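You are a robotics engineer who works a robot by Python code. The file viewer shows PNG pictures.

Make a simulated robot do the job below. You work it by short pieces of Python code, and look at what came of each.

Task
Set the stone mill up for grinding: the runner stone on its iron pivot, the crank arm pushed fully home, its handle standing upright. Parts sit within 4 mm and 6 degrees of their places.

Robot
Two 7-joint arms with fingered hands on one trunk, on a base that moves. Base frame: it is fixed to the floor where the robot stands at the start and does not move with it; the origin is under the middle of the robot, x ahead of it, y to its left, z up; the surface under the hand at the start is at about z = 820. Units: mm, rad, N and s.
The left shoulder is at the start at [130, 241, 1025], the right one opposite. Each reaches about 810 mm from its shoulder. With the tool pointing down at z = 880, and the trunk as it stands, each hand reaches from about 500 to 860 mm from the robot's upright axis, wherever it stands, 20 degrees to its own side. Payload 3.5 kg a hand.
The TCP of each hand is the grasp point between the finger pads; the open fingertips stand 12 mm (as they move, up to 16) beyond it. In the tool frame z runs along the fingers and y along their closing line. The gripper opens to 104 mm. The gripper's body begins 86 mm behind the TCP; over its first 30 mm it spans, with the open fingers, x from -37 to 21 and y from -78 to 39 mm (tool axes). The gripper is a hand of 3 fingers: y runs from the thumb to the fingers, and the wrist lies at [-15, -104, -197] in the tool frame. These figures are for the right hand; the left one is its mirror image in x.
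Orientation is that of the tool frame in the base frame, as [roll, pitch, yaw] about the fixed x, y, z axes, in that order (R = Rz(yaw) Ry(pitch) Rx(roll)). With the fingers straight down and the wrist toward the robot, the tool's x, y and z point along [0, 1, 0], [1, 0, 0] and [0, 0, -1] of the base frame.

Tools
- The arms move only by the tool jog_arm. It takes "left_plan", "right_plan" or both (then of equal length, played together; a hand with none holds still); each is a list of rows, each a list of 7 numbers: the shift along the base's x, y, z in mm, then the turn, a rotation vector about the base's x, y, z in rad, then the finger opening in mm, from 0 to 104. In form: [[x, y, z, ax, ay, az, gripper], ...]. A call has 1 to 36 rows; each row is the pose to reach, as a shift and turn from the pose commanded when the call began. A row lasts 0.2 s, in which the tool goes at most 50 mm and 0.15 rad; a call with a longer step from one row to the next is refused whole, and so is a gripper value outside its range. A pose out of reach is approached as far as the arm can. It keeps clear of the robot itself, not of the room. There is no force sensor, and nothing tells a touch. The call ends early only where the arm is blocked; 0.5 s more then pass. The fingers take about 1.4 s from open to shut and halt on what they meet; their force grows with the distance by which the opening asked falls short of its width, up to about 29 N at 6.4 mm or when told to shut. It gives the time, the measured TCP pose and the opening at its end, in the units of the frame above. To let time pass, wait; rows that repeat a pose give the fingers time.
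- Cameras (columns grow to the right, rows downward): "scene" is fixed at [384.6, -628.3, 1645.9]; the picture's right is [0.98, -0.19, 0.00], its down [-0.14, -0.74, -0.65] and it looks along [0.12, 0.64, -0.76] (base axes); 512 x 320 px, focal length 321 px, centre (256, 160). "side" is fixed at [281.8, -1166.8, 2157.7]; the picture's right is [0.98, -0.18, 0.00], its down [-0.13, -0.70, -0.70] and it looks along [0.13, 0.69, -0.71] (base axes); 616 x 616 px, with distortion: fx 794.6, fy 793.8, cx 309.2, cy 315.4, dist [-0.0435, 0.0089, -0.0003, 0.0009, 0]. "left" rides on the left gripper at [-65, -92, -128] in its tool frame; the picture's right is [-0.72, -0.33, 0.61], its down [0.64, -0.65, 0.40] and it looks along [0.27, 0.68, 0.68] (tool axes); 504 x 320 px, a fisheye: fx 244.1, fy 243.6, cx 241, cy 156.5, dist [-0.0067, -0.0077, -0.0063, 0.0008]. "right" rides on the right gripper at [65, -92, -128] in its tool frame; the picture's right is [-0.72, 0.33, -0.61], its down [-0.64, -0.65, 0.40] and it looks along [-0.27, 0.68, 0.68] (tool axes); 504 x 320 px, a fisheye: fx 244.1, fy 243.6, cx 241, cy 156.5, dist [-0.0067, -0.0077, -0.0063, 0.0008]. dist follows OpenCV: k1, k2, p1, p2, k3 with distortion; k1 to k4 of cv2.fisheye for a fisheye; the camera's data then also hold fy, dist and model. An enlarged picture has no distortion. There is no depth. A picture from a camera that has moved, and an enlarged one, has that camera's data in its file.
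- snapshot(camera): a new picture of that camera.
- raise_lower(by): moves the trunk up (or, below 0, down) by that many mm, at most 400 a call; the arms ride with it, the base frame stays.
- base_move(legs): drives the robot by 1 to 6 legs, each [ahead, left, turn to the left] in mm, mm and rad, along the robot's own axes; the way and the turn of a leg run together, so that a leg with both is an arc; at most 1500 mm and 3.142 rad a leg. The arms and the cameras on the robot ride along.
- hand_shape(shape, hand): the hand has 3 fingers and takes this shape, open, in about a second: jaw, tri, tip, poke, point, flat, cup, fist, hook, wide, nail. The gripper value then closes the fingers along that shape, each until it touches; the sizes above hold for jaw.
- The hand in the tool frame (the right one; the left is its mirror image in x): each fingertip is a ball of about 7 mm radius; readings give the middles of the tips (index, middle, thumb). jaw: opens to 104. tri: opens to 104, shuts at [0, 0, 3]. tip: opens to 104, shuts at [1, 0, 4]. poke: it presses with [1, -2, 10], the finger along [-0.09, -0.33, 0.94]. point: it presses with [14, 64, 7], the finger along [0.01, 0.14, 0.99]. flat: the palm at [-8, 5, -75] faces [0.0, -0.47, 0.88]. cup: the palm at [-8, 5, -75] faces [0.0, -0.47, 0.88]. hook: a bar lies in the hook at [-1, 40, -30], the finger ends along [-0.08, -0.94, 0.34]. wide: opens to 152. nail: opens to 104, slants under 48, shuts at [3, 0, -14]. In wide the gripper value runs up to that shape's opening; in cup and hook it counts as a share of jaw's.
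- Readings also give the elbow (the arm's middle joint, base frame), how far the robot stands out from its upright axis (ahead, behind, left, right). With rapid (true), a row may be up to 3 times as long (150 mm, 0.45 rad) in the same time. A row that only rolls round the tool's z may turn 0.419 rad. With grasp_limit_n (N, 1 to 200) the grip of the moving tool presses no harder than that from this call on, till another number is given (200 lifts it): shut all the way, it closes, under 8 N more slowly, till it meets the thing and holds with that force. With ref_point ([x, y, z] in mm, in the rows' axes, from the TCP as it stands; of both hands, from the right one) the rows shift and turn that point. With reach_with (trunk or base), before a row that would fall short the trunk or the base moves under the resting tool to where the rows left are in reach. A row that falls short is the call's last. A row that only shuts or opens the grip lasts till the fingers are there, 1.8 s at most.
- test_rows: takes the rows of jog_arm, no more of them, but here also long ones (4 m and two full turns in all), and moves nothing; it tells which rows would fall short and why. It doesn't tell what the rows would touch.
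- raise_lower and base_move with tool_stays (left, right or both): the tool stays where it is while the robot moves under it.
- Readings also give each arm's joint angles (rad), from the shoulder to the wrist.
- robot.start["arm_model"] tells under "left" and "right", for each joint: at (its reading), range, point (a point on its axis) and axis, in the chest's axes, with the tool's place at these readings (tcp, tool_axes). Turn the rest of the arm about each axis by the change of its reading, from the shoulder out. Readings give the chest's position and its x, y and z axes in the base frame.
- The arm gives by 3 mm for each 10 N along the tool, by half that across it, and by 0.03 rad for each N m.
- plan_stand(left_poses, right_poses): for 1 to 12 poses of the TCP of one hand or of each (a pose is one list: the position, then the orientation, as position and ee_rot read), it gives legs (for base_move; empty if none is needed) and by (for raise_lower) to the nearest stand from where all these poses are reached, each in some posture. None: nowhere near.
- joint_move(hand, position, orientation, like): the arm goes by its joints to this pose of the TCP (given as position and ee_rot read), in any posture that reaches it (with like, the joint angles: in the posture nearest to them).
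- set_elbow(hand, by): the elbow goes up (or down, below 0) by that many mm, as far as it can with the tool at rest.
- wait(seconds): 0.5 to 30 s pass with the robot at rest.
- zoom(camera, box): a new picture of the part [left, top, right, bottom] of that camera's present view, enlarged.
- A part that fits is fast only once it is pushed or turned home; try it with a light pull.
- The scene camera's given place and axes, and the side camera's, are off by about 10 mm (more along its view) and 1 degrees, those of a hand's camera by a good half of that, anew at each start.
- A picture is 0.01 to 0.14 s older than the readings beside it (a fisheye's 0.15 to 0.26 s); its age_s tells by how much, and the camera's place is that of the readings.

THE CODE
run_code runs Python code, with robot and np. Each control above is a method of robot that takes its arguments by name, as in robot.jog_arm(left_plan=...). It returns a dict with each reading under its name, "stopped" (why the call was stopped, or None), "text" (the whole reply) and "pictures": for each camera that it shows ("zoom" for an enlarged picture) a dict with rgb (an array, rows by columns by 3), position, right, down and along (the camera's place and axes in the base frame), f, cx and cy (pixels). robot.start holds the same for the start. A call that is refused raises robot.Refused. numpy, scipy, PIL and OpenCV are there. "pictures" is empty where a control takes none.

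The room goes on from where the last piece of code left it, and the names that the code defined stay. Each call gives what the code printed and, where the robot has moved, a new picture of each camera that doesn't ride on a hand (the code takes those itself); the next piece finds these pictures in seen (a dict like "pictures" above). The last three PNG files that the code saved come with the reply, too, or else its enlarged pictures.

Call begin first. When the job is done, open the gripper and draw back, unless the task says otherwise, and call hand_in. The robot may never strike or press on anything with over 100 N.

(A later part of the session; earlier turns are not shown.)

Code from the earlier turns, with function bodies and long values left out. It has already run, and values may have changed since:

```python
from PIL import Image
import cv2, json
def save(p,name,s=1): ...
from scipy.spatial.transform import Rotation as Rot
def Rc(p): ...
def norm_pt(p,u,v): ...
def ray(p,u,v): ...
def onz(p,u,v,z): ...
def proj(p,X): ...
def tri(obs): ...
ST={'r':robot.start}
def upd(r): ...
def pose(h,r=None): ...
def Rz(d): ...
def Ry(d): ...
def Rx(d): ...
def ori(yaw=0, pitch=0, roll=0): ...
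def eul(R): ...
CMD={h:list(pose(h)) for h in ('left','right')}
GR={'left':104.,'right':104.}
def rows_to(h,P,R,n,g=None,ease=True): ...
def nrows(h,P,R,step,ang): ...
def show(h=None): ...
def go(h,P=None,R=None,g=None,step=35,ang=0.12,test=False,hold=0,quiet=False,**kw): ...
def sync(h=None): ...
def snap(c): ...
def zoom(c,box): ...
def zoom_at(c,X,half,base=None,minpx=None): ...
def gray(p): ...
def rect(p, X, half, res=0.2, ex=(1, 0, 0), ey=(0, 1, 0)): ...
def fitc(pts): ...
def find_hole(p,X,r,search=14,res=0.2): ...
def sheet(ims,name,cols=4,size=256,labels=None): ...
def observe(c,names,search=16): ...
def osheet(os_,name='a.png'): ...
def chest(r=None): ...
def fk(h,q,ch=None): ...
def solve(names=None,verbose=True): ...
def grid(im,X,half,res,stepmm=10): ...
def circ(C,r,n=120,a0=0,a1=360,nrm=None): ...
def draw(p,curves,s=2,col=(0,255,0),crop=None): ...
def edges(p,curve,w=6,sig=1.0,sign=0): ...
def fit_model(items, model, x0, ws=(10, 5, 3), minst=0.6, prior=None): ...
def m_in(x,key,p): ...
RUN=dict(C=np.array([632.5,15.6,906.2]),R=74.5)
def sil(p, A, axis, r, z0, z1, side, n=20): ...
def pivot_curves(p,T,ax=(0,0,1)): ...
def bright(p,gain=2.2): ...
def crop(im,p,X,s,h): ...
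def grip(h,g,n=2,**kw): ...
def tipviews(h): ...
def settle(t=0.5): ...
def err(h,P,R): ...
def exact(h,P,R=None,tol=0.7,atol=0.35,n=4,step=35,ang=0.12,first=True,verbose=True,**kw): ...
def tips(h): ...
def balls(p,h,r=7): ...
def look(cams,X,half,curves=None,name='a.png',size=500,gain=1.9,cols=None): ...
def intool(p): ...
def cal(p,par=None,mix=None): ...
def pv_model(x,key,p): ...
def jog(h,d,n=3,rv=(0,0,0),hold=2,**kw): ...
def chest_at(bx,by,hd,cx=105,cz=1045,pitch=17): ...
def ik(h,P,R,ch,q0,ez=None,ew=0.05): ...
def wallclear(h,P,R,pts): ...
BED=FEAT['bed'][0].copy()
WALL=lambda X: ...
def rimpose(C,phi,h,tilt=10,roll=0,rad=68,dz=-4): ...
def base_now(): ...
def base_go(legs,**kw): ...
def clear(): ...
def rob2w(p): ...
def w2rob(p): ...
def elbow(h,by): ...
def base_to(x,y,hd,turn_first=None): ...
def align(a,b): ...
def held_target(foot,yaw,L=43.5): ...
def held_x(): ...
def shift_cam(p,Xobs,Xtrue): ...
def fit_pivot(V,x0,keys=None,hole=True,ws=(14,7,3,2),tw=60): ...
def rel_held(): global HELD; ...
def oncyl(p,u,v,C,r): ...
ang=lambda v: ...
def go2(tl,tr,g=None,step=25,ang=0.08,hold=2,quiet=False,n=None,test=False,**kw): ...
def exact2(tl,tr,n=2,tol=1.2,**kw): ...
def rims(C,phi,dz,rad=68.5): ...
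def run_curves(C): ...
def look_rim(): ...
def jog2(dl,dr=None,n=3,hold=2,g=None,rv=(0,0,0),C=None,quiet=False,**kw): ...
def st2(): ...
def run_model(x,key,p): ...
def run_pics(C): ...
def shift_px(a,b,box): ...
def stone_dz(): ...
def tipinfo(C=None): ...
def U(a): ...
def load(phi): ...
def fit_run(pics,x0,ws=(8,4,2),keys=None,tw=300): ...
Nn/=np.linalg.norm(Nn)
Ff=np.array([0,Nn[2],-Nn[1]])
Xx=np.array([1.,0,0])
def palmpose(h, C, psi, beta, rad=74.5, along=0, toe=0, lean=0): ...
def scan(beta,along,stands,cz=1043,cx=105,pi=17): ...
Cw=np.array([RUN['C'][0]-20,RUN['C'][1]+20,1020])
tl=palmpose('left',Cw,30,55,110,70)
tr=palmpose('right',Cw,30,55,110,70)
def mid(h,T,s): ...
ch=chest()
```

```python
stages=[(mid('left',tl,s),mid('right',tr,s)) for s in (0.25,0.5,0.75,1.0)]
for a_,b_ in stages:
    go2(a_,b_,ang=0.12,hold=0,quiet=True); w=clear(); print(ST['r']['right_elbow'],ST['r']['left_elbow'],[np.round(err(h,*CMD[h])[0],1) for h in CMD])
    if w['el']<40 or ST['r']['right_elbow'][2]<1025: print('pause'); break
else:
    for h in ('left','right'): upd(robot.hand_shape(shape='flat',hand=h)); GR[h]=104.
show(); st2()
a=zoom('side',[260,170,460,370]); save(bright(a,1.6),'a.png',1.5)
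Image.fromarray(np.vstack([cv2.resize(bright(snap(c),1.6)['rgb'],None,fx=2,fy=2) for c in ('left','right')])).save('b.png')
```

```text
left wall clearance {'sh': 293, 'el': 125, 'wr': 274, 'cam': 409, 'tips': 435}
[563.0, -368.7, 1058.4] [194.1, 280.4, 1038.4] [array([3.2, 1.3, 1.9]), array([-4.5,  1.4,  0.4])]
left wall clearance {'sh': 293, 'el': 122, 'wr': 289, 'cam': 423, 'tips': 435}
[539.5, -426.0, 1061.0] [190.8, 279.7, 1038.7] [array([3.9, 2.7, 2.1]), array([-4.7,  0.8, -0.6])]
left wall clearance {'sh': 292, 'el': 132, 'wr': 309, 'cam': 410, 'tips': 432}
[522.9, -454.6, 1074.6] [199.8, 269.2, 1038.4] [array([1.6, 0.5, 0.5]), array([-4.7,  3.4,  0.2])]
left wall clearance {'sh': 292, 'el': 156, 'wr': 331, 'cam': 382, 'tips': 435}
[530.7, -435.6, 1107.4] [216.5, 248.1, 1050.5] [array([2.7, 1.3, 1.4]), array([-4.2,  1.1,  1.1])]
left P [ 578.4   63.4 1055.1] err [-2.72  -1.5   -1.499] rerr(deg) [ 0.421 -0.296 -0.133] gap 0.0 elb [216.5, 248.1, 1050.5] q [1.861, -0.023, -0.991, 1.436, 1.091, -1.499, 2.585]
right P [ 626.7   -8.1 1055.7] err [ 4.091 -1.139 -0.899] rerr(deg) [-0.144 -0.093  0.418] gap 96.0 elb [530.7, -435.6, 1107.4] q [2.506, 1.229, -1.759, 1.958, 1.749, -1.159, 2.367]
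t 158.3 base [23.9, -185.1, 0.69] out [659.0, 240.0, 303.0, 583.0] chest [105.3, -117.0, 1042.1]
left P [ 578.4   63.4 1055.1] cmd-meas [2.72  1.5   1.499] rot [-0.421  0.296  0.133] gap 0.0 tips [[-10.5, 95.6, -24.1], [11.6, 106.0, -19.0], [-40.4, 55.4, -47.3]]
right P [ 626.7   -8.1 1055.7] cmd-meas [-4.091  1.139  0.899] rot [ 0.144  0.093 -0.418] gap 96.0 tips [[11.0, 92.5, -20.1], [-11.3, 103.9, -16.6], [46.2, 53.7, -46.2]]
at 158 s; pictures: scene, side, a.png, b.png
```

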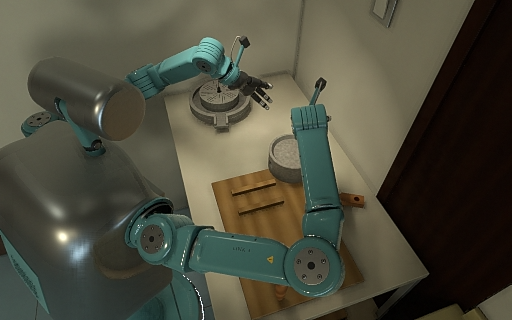

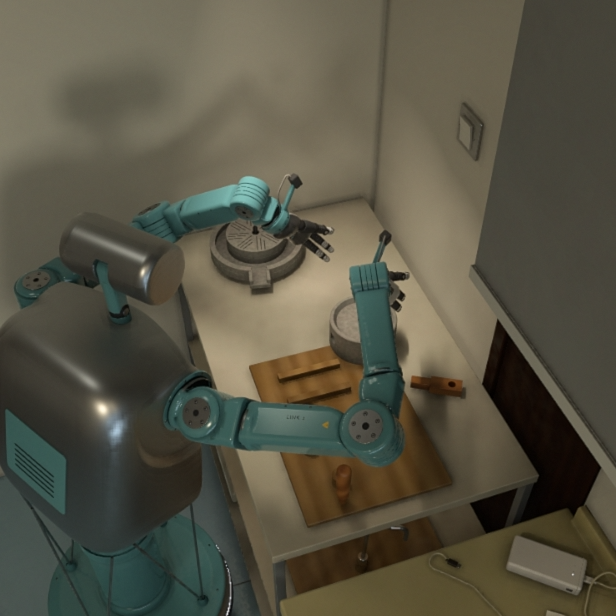

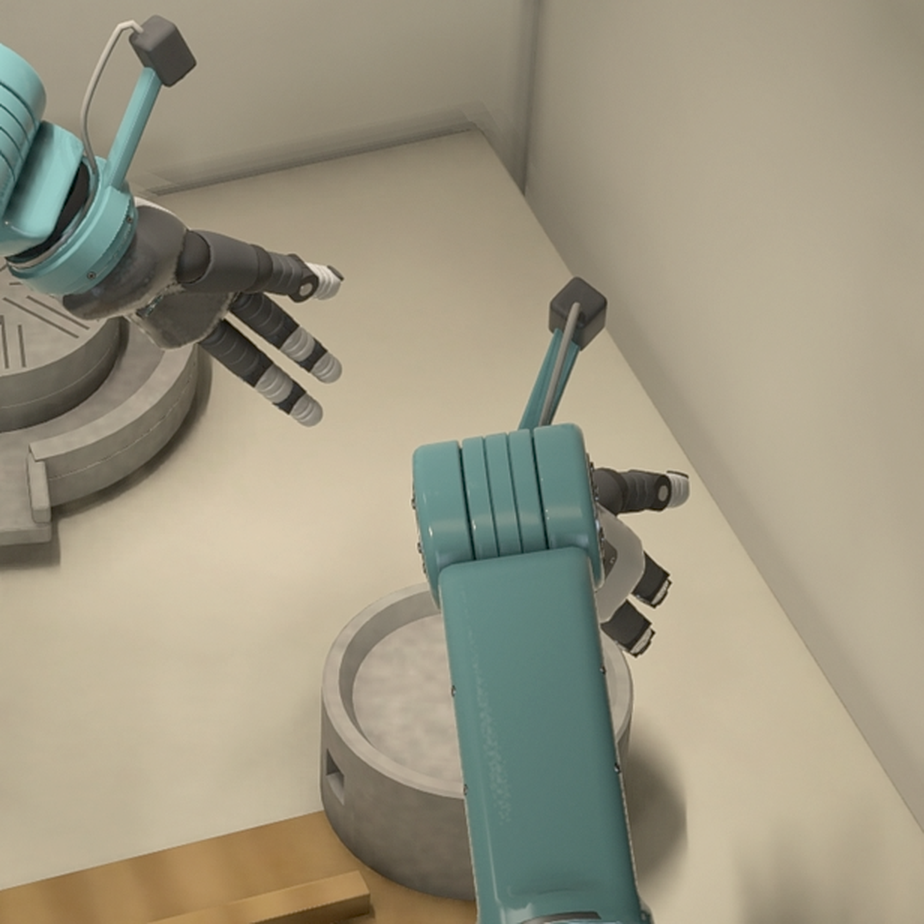

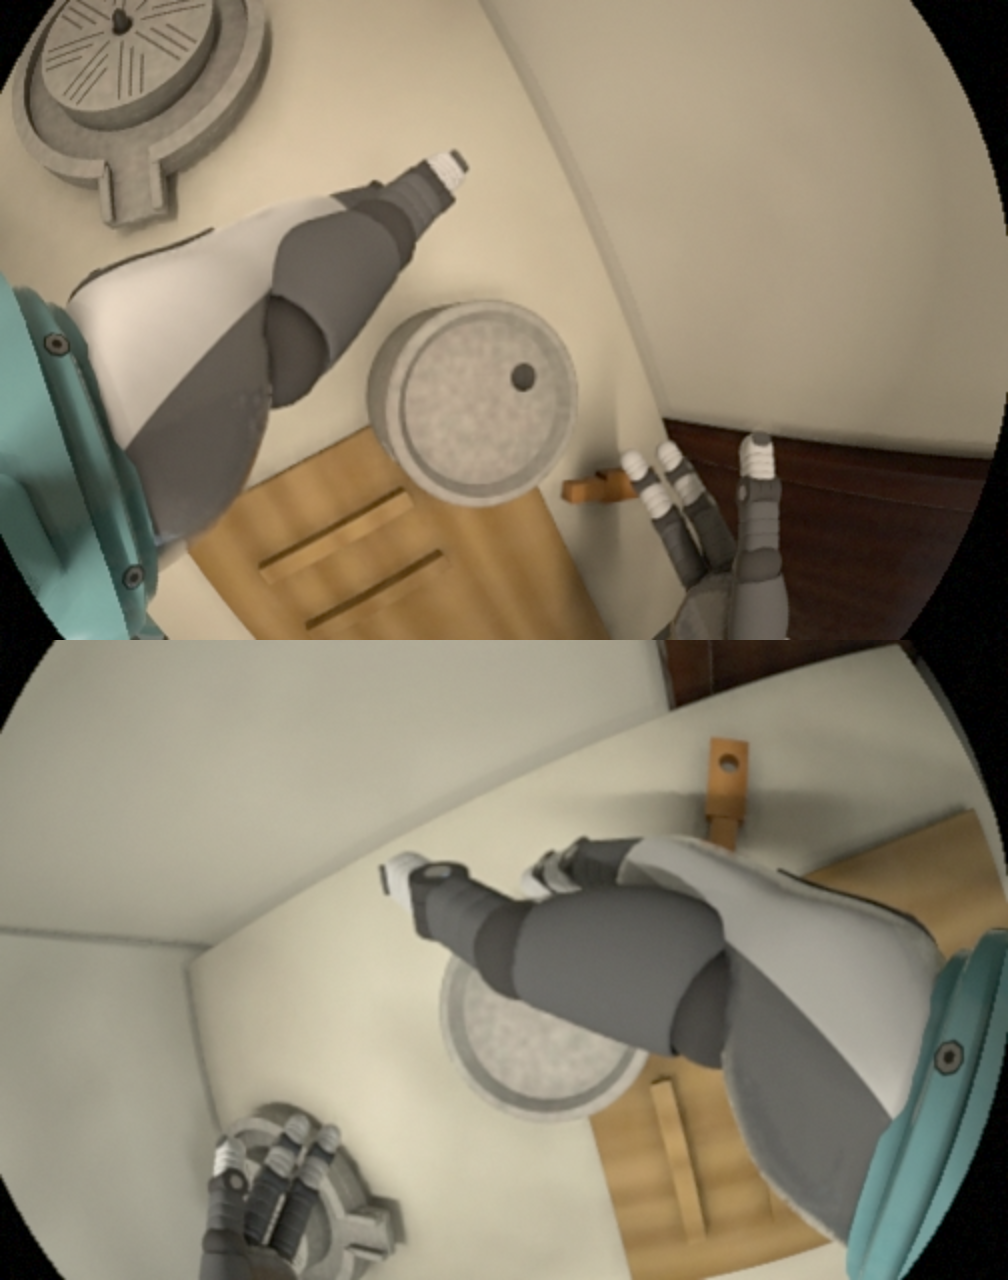

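```python
settle(1.0); st2()
def palmframe(h):
    P,R=pose(h); s=1 if h=='left' else -1
    return P+R@np.array([8.*s,5,-75]),R@Ff,R@Nn,R@(-s*Xx)
def tipsfn(h):
    s=1 if h=='left' else -1; t=np.array(ST['r'][h+'_fingertips'])-[8*s,5,-75]
    return np.c_[t@Ff,t@Nn,t@(-s*Xx)]
print(tipsfn('left'),tipsfn('right'))
ims=[]
for h,c in (('left','right'),('right','left'),('left','side')):
    O,f,n,xx=palmframe(h); z=cal(zoom_at(c,O+50*f+10*xx,95,cal(snap(c))))
    im=rect(bright(z,2.0),O+45*f+10*xx+2*n,90,0.3,f,xx).copy()
    for k in range(-40,131,10):
        u_=int(300+(k-45)/0.3); cv2.line(im,(u_,590),(u_,600),(255,255,0),1)
        if k%20==0: cv2.putText(im,str(k),(u_-10,585),0,0.4,(255,255,0),1)
    ims.append(im)
sheet(ims,'a.png',3,600)
```

```text
left P [ 578.4   63.4 1055.1] cmd-meas [2.72  1.5   1.499] rot [-0.421  0.296  0.133] gap 0.0 tips [[-10.5, 95.6, -24.1], [11.6, 106.0, -19.0], [-40.4, 55.4, -47.3]]
right P [ 626.6   -8.  1055.6] cmd-meas [-3.991  1.039  0.999] rot [ 0.144  0.093 -0.418] gap 96.0 tips [[12.0, 96.2, -24.4], [-10.7, 105.8, -18.7], [40.6, 56.7, -47.1]]
[[103.895   2.215  18.5  ]
 [115.472   1.814  -3.6  ]
 [ 57.506   0.69   48.4  ]] [[104.283   1.668  20.   ]
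 [115.437   2.173  -2.7  ]
 [ 58.747   0.254  48.6  ]]
at 159 s; pictures: scene, side, a.png
```

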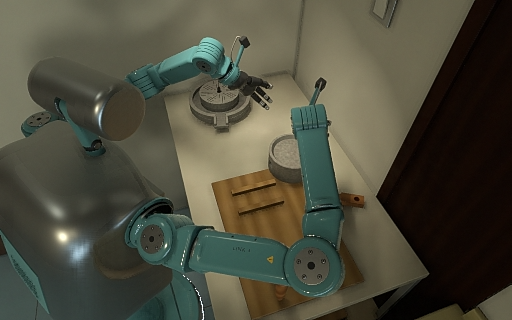

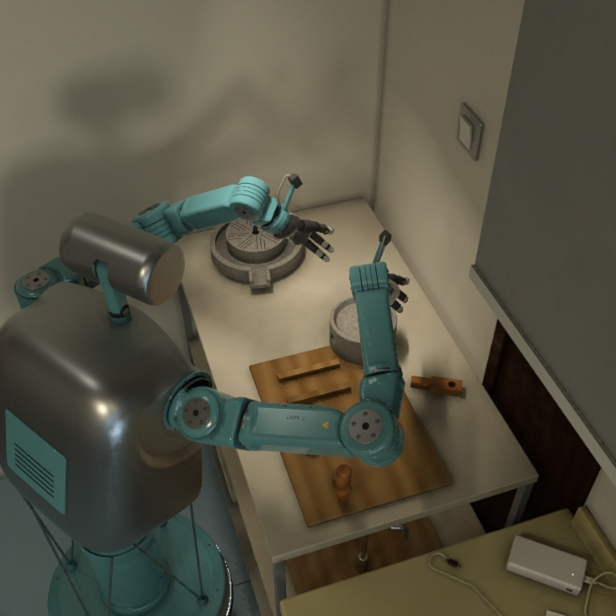

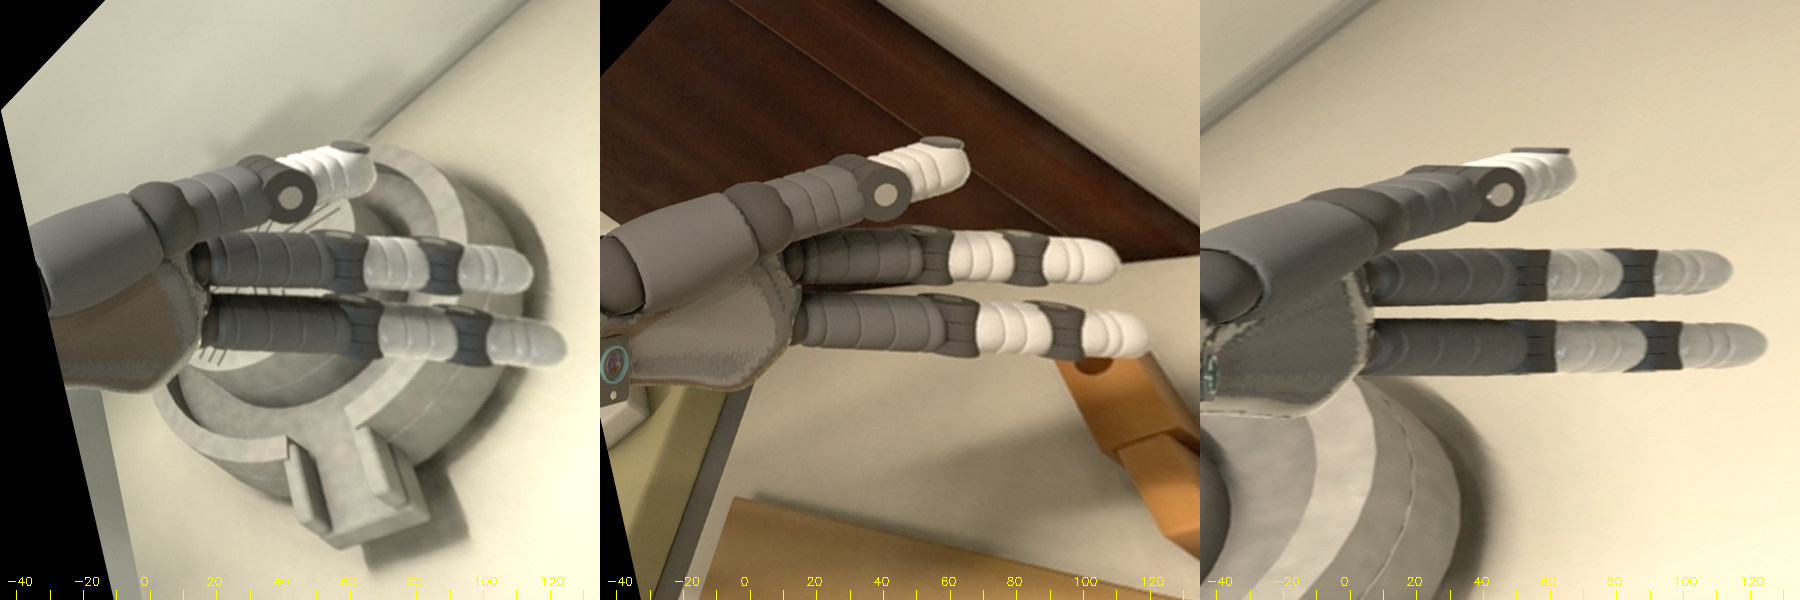

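```python
def scan2(beta,along,stands,ez=(1020,1070),cz=1043,cx=105,pi=17):
    for (bx,by,hd,C,psi) in stands:
        ch=chest_at(bx,by,hd,cx,cz,pi); s='hd%d z%d psi%d'%(hd,C[2],psi)
        for h,e_ in zip(('left','right'),ez):
            P,R=palmpose(h,C,psi,beta,80,along)
            q_,e,pts,m=ik(h,P,R,ch,np.array([1.8,0.6,-1.2,1.7,1.0,-1.2,2.3]),e_,0.02); w=wallclear(h,P,R,pts)
            s+=' | %s e%.0f m%.2f el%s reach %d'%(h[0],e,m,np.round(pts[3]),np.linalg.norm(pts[5]-pts[1]))+(' wall %d %d %d'%(w['el'],w['wr'],w['cam']) if h=='left' else '')+' q%s'%np.round(q_[[1,5,6]],2)
        print(s)
A0=RUN['C']-[0,0,37]; B0=BED+[0,0,37]; B1=B0+[0,0,38]
scan2(50,80,[(24,-185,26,A0,22),(24,-185,26,A0,15),(24,-185,33,A0,22),(24,-185,40,A0,25),(24,-185,40,A0,15),(24,-185,45,A0,20),(24,-185,61,B0,57),(24,-185,61,B1,57),(24,-185,68,B0,57),(24,-185,68,B1,57),(24,-185,45,B0,57),(24,-185,45,B1,57)])
```

```text
hd26 z870 psi22 | l e0 m0.15 el[ 252.  291. 1020.] reach 409 wall 119 362 427 q[ 0.39 -1.07  2.85] | r e0 m0.12 el[ 525. -446. 1070.] reach 350 q[ 0.88 -0.85  2.88]
hd26 z870 psi15 | l e0 m0.36 el[ 246.  298. 1020.] reach 420 wall 111 340 417 q[ 0.42 -0.97  2.64] | r e0 m0.00 el[ 531. -435. 1031.] reach 338 q[ 0.84 -1.1   3.  ]
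hd33 z870 psi22 | l e0 m0.24 el[ 234.  272. 1020.] reach 442 wall 135 362 427 q[ 0.19 -1.02  2.76] | r e0 m0.09 el[ 532. -447. 1070.] reach 320 q[ 1.1  -0.87  2.91]
hd40 z870 psi25 | l e0 m0.27 el[ 217.  246. 1020.] reach 472 wall 159 372 432 q[-0.02 -1.01  2.73] | r e0 m0.21 el[ 528. -450. 1070.] reach 301 q[ 1.33 -0.82  2.79]
hd40 z870 psi15 | l e0 m0.41 el[ 212.  253. 1020.] reach 486 wall 151 340 417 q[ 0.01 -0.91  2.4 ] | r e0 m0.00 el[ 540. -433. 1019.] reach 280 q[ 1.28 -1.15  3.  ]
hd45 z870 psi20 | l e0 m0.26 el[ 200.  230. 1020.] reach 501 wall 173 355 424 q[-0.15 -0.92  2.47] | r e0 m0.00 el[ 527. -444. 1066.] reach 273 q[ 1.45 -0.9   2.94]
hd61 z928 psi57 | l e0 m0.45 el[ -20.  324. 1020.] reach 469 wall 52 97 108 q[ 0.24 -1.18  2.55] | r e0 m0.44 el[ 577.  -89. 1070.] reach 410 q[ 0.8  -0.96  2.57]
hd61 z966 psi57 | l e0 m0.53 el[  -6.  318. 1020.] reach 476 wall 60 97 108 q[ 0.18 -1.31  2.48] | r e0 m0.49 el[ 575.  -82. 1070.] reach 418 q[ 0.78 -1.09  2.51]
hd68 z928 psi57 | l e0 m0.42 el[ -19.  292. 1020.] reach 502 wall 84 97 108 q[ 0.02 -1.15  2.43] | r e0 m0.40 el[ 585.  -86. 1070.] reach 382 q[ 1.02 -0.97  2.6 ]
hd68 z966 psi57 | l e0 m0.35 el[  -3.  283. 1020.] reach 508 wall 95 97 108 q[-0.05 -1.29  2.35] | r e0 m0.45 el[ 583.  -79. 1070.] reach 390 q[ 1.   -1.09  2.55]
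hd45 z928 psi57 | l e0 m0.28 el[ -15.  372. 1020.] reach 396 wall 5 97 108 q[ 0.73 -1.24  2.72] | r e0 m0.63 el[ 534. -102. 1070.] reach 482 q[ 0.3  -0.91  2.37]
hd45 z966 psi57 | l e0 m0.34 el[  -0.  370. 1020.] reach 404 wall 9 97 108 q[ 0.67 -1.37  2.66] | r e0 m0.67 el[ 529.  -96. 1070.] reach 489 q[ 0.27 -1.05  2.32]
at 159 s; pictures: none, as the robot has not moved
```

```python
BETA,ALONG,PSI=50,80,24
def palms(C,psi,rad): return palmpose('left',C,psi,BETA,rad,ALONG),palmpose('right',C,psi,BETA,rad,ALONG)
base_go([[0,0,np.radians(30-base_now()[1])]])
A0=RUN['C']-[0,0,38.5]
exact2(*palms(A0+[0,0,95],PSI,94),step=25)
print(ST['r']['left_joint angles'],ST['r']['right_joint angles'])
def look_run(C,name='a.png',x=None,hands=True):
    ims=[]; x=np.r_[C,0,0,np.radians(11)] if x is None else x; out=[]
    for c in ('left','right','side','scene'):
        z=cal(zoom_at(c,C-[0,0,25],125,cal(snap(c)))); out.append(z)
        cur=[run_model(x,k,z) for k in [('in',0,360),('feed',0,1)]]
        if hands: cur+=balls(z,'left')+balls(z,'right')
        ims.append(draw(bright(z,1.7),cur,1.2))
    sheet(ims,name,2,600); return out
pics=look_run(RUN['C'])
```

```text
time: 160.4
left P [ 611.2  -31.5 1055.8] err [-2.924 -1.048 -1.499] rerr(deg) [ 0.369 -0.359 -0.133] gap 0.0 elb [288.4, 207.4, 1049.8] q [1.862, -0.023, -0.993, 1.435, 1.091, -1.499, 2.585]
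right P [ 648.4 -109.9 1055.9] err [ 3.775 -1.662 -0.999] rerr(deg) [-0.157 -0.069  0.418] gap 96.0 elb [476.8, -516.6, 1108.7] q [2.506, 1.229, -1.759, 1.96, 1.749, -1.159, 2.367]
t 160.4 base [25.1, -186.6, 0.53] out [659.0, 240.0, 304.0, 582.0] chest [116.5, -132.3, 1040.5]
left wall clearance {'sh': 293, 'el': 204, 'wr': 406, 'cam': 474, 'tips': 472}
left at [ 602.4   29.6 1006.3] rest [-0.388  0.247  0.138] [-0.316  0.102 -0.021] cmd-meas [1.458 1.433 2.333] elb [256.3, 258.8, 1004.8]
right at [ 623.4  -17.5 1006.9] rest [-0.653  0.776 -0.462] [ 0.26  -0.079 -0.466] cmd-meas [-2.703  2.763  1.383] elb [517.9, -460.3, 1120.6]
[1.696, 0.178, -1.028, 1.669, 0.96, -1.429, 2.613] [2.342, 1.025, -1.803, 2.04, 1.45, -0.925, 2.635]
at 163 s; pictures: scene, side, a.png
```

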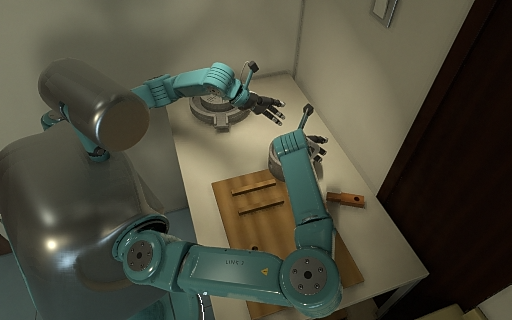

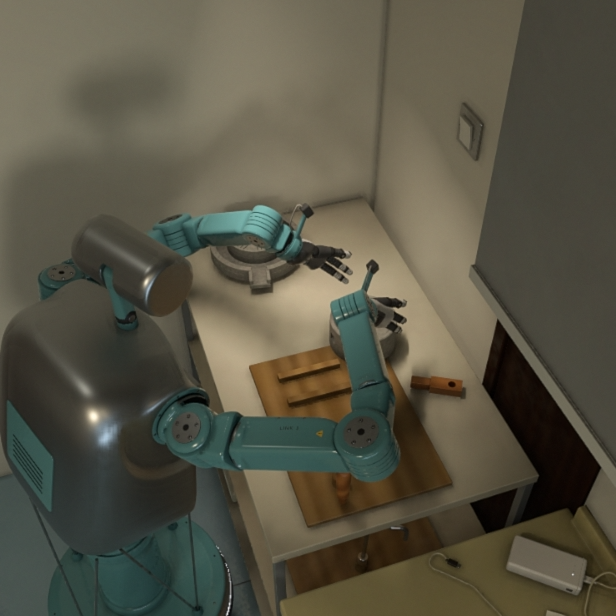

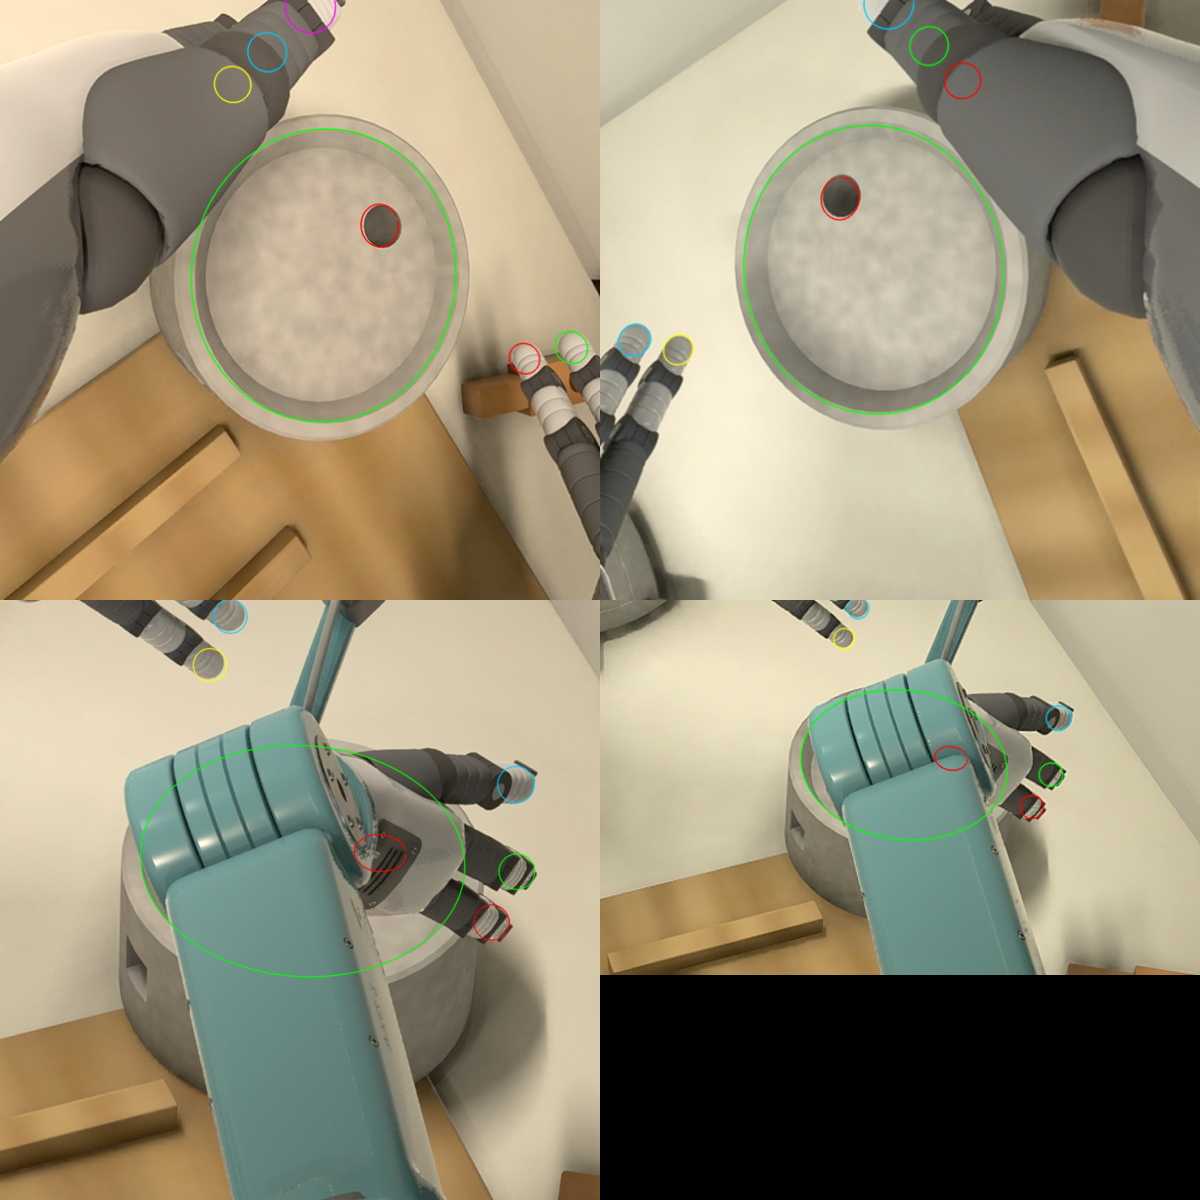

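```python
exact2(*palms(A0+[0,0,40],PSI,92),step=20,n=1)
exact2(*palms(A0+[0,0,1],PSI,90),step=12)
print(ST['r']['left_joint angles'],ST['r']['right_joint angles'])
tipinfo(); print(tipsfn('left'),tipsfn('right'))
pics=look_run(RUN['C'])
```

```text
left at [602.2  29.6 951.1] rest [ 0.626 -1.58   0.338] [-0.316  0.102  0.094] cmd-meas [1.945 1.257 2.557] elb [246.7, 267.2, 971.7]
right at [621.  -16.7 952.5] rest [ 0.933  1.804 -1.062] [ 0.26  -0.079 -0.466] cmd-meas [-1.705  4.44  -0.558] elb [516.6, -460.2, 1096.6]
left at [604.4  27.  911.5] rest [-0.761 -0.807  0.938] [-0.316  0.102  0.094] cmd-meas [2.126 2.022 2.78 ] elb [241.4, 262.4, 946.7]
right at [621.8 -12.6 911.6] rest [-0.68  -0.469  0.838] [ 0.284 -0.132 -0.409] cmd-meas [-3.19   3.01   1.524] elb [523.5, -453.8, 1082.8]
[1.525, 0.218, -1.131, 1.721, 0.805, -1.297, 2.641] [2.192, 1.025, -1.925, 2.108, 1.136, -0.77, 2.82]
left r [93.567 91.403 92.722] z [-44.351 -67.459  10.383] az [ 94.747 100.424  99.172]
right r [93.598 90.25  92.631] z [-44.077 -67.171   9.225] az [-45.996 -52.087 -50.415]
[[103.895   2.215  18.5  ]
 [115.472   1.814  -3.6  ]
 [ 57.506   0.69   48.4  ]] [[104.283   1.668  20.   ]
 [115.437   2.173  -2.7  ]
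 [ 58.747   0.254  48.6  ]]
at 169 s; pictures: scene, side, a.png
```

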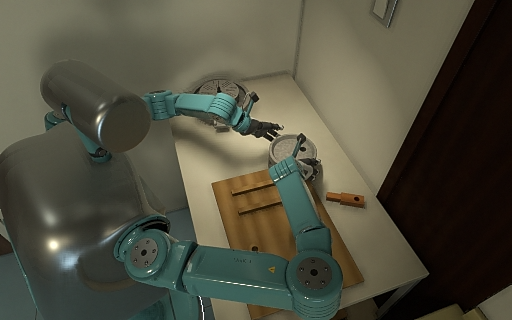

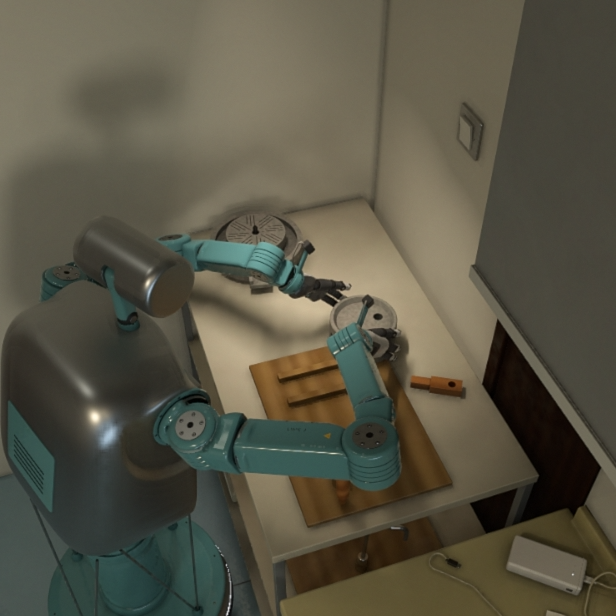

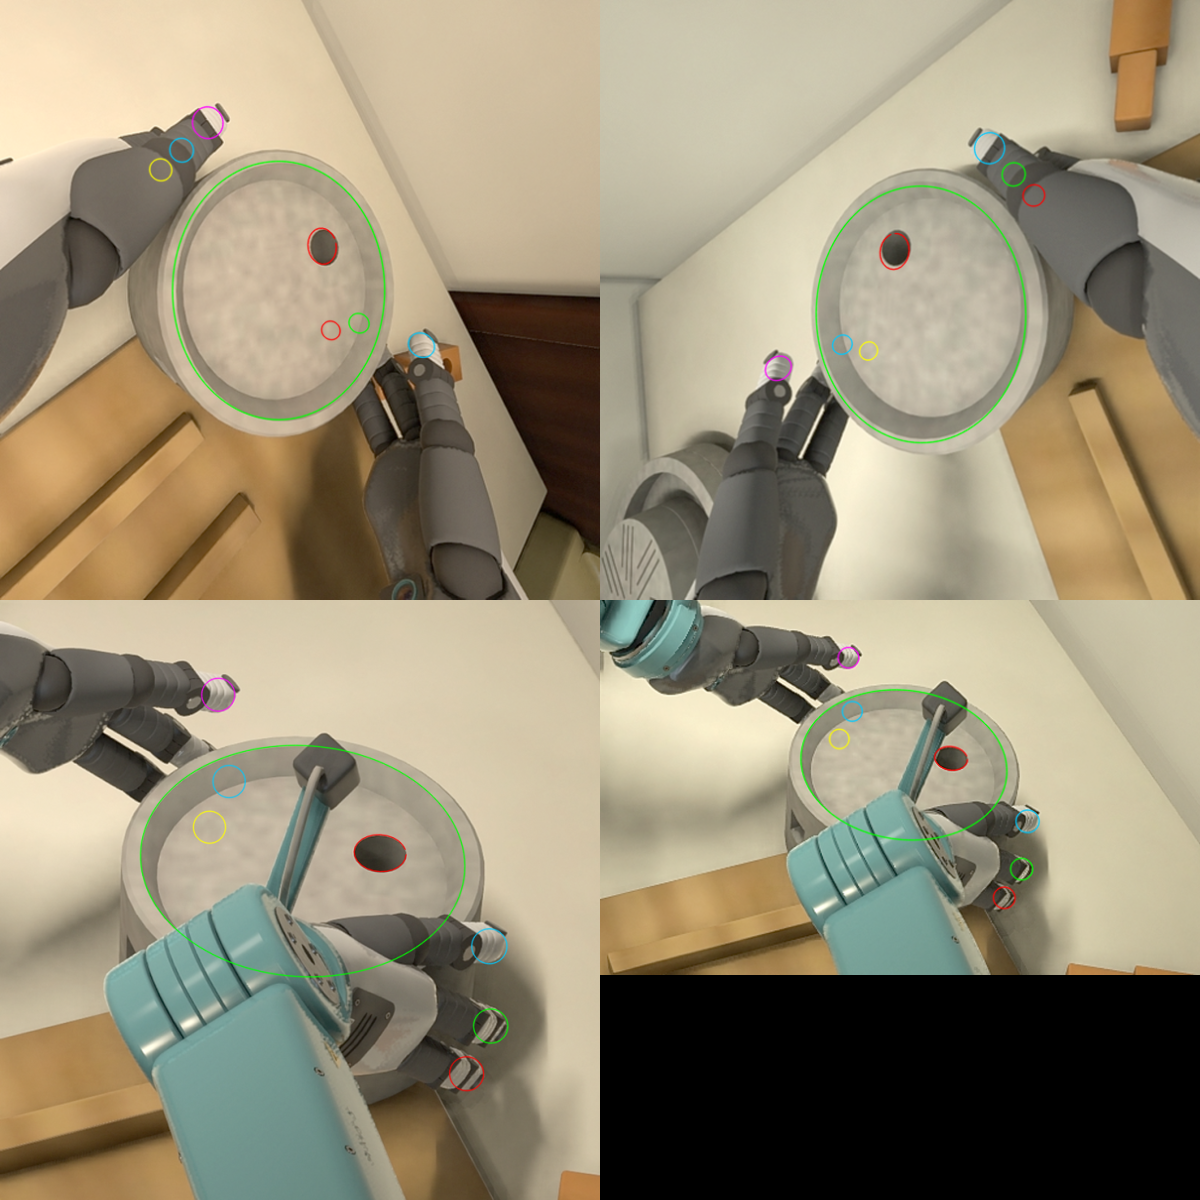

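```python
OFF0={h:CMD[h][0]-pose(h)[0] for h in CMD}; ROFF0={h:CMD[h][1]@pose(h)[1].T for h in CMD}
def load(psi):
    u=U(psi+90)
    for h,sg in (('left',1),('right',-1)):
        d=CMD[h][0]-pose(h)[0]-OFF0[h]; rv=np.degrees(Rot.from_matrix(pose(h)[1]@CMD[h][1].T@ROFF0[h]).as_rotvec()); t=tipsfn(h)
        print('  %s in %.1f fwd %.1f up %.1f | rot(fwd,left,z) %.1f %.1f %.1f | tip n %.1f %.1f x %.1f %.1f'%(h[0],-sg*d@u,d@U(psi),d[2],rv@U(psi),rv@u,rv[2],t[0,1],t[1,1],t[0,2],t[1,2]),end='')
    print()
ref=run_pics(RUN['C'])
def stone_shift():
    now=run_pics(RUN['C']); p=ref[0]; X=RUN['C']+[35.4,6.9,-11]
    uv=proj(p,X); d,q=shift_px(p,now[0],[uv[0]-36,uv[1]-28,uv[0]+36,uv[1]+28]); k=(proj(p,X+[0,0,1])-uv)[1]; kx=(proj(p,X+[1,0,0])-uv)[0]
    print('  stone: up/back %.1f right %.1f match %.2f'%(d[1]/k,d[0]/kx,q)); return now
u=U(PSI+90); SQ=0
for i in range(5):
    r=jog2(-4*u,4*u,n=2,hold=2,quiet=True); SQ+=4; print(SQ); load(PSI)
    if r.get('stopped'): break
now=stone_shift(); tipinfo()
pics=look_run(RUN['C'],hands=False)
```

```text
4
  l in 0.9 fwd 0.2 up -2.2 | rot(fwd,left,z) 0.0 0.0 0.0 | tip n 2.2 1.8 x 18.5 -3.6  r in 0.0 fwd -1.1 up -0.7 | rot(fwd,left,z) 0.0 0.0 0.0 | tip n 1.7 2.2 x 20.0 -2.7
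8
  l in -0.5 fwd -1.1 up -1.7 | rot(fwd,left,z) 0.0 0.0 0.0 | tip n 2.2 1.8 x 18.5 -3.6  r in 0.3 fwd -0.9 up -0.7 | rot(fwd,left,z) 0.0 0.0 0.0 | tip n 1.7 2.2 x 20.0 -2.7
12
  l in 0.3 fwd 0.7 up -0.7 | rot(fwd,left,z) 0.0 0.0 0.1 | tip n 2.2 1.8 x 18.5 -3.6  r in 0.6 fwd 0.2 up 0.1 | rot(fwd,left,z) -0.1 -0.1 -0.1 | tip n 1.7 -1.0 x 20.0 -2.9
16
  l in 0.2 fwd 0.4 up -1.2 | rot(fwd,left,z) 0.3 -0.1 0.1 | tip n 2.1 -1.6 x 18.6 -1.5  r in 2.1 fwd -1.4 up -0.4 | rot(fwd,left,z) -0.6 -0.3 -0.5 | tip n 1.7 -1.0 x 20.0 -2.9
20
  l in 4.8 fwd -2.7 up -1.5 | rot(fwd,left,z) 0.6 -0.1 1.0 | tip n 1.9 1.7 x 19.0 -3.0  r in 4.7 fwd -2.4 up 0.2 | rot(fwd,left,z) -1.1 -0.1 -1.0 | tip n 1.3 -1.0 x 18.6 -2.9
  stone: up/back -0.1 right -0.0 match 1.00
left r [82.179 78.806 79.288] z [-42.676 -64.549  12.706] az [89.747 96.675 95.394]
right r [81.651 81.002 79.061] z [-43.997 -66.259  10.494] az [-42.452 -49.334 -46.659]
at 174 s; pictures: scene, side, a.png
```

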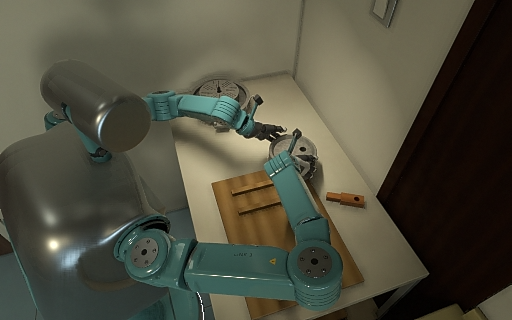

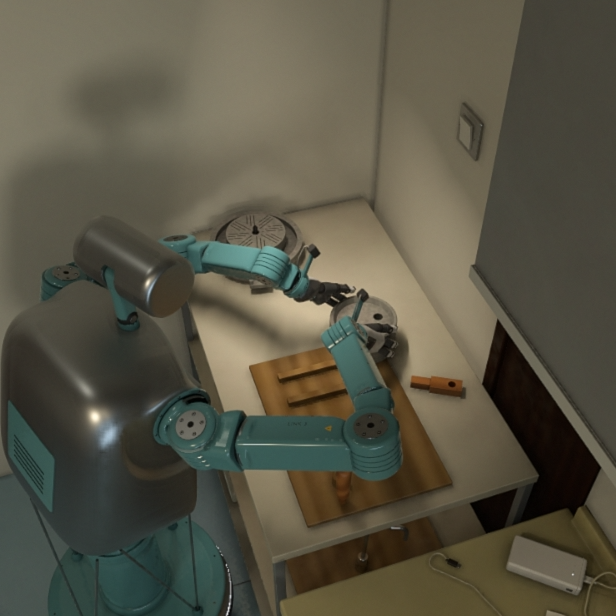

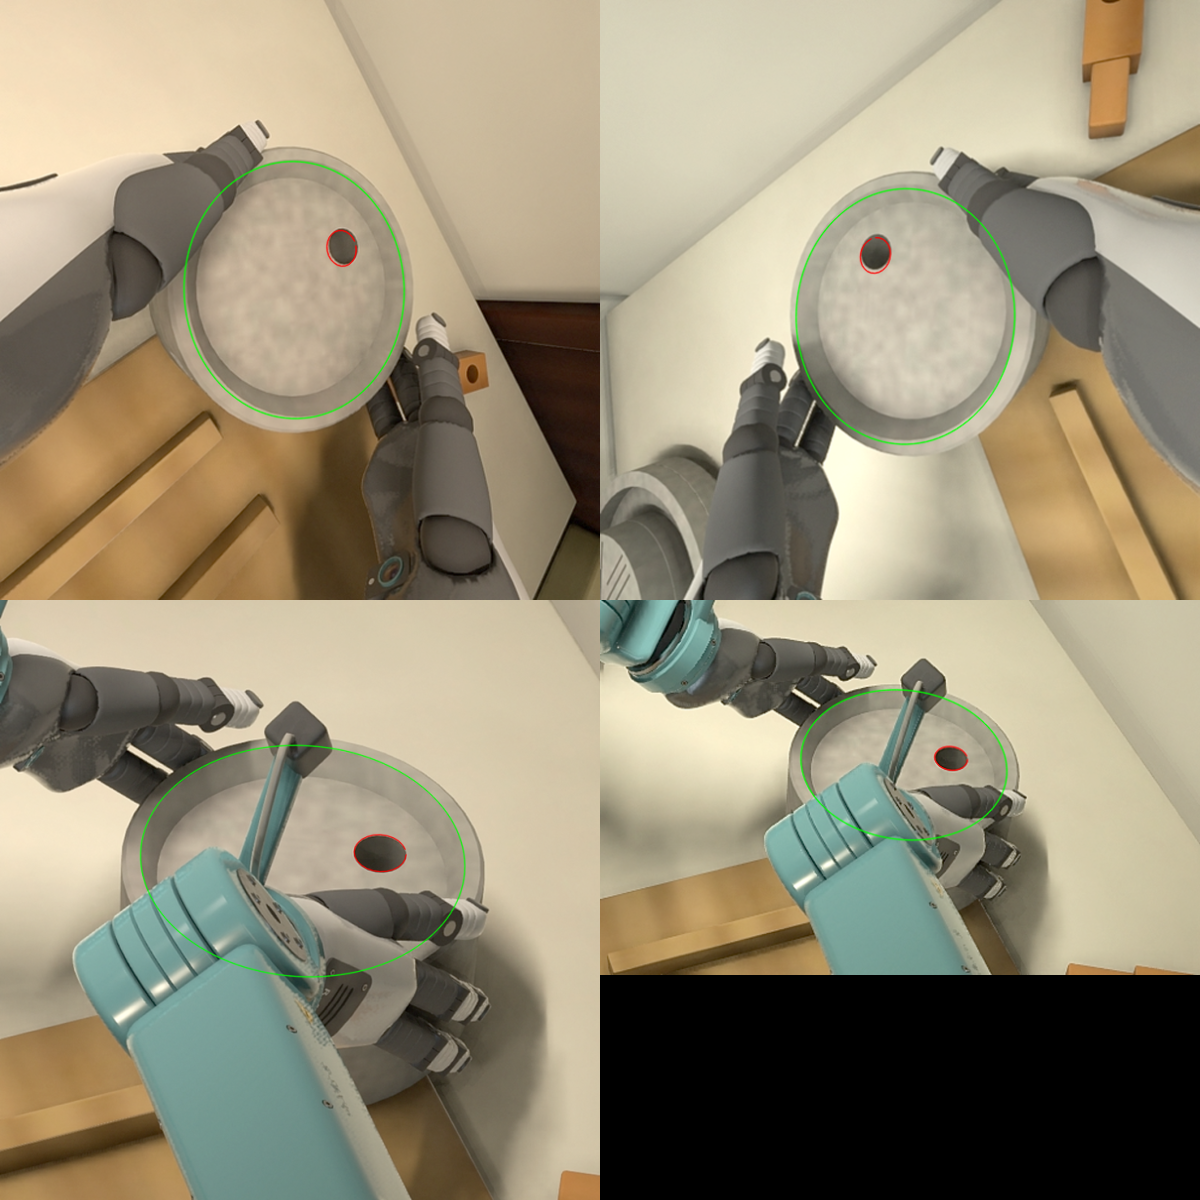

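```python
for i in range(4):
    r=jog2(-3*u,3*u,n=2,hold=2,quiet=True); SQ+=3; print(SQ); load(PSI)
    if r.get('stopped'): break
now=stone_shift(); tipinfo(); print(ST['r']['left_joint angles'],ST['r']['right_joint angles'])
pics=look_run(RUN['C'],hands=False)
```

```text
23
  l in 3.3 fwd -1.7 up -0.1 | rot(fwd,left,z) 0.8 0.1 1.0 | tip n -1.2 -3.4 x 20.1 -3.2  r in 7.5 fwd -3.8 up 0.5 | rot(fwd,left,z) -1.4 -0.2 -1.3 | tip n 0.5 2.3 x 19.7 -2.5
26
  l in 6.7 fwd -1.7 up 0.3 | rot(fwd,left,z) 1.4 -0.1 1.2 | tip n 1.2 -1.1 x 19.9 -3.3  r in 7.1 fwd -1.2 up 0.8 | rot(fwd,left,z) -1.5 -0.2 -1.3 | tip n -1.5 -2.6 x 18.8 -2.9
29
  l in 9.0 fwd -3.8 up 0.9 | rot(fwd,left,z) 1.9 -0.2 1.5 | tip n 0.5 0.1 x 18.6 -3.1  r in 10.2 fwd -2.9 up 1.7 | rot(fwd,left,z) -2.1 -0.2 -2.0 | tip n 0.6 -0.9 x 20.1 -3.7
32
  l in 10.7 fwd -2.4 up 0.4 | rot(fwd,left,z) 2.2 -0.1 2.1 | tip n 0.5 0.1 x 20.2 -3.1  r in 13.2 fwd -4.5 up 1.7 | rot(fwd,left,z) -2.5 -0.3 -2.2 | tip n 1.2 0.9 x 20.5 -2.7
  stone: up/back -0.0 right -0.2 match 1.00
left r [79.467 76.946 73.632] z [-41.142 -65.081  12.746] az [89.952 97.273 95.293]
right r [81.111 78.728 76.837] z [-41.444 -66.082  10.685] az [-41.388 -48.118 -45.653]
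[1.56, 0.134, -1.169, 1.658, 0.759, -1.34, 2.69] [2.176, 0.937, -1.897, 2.1, 1.073, -0.862, 2.932]
at 179 s; pictures: scene, side, a.png
```

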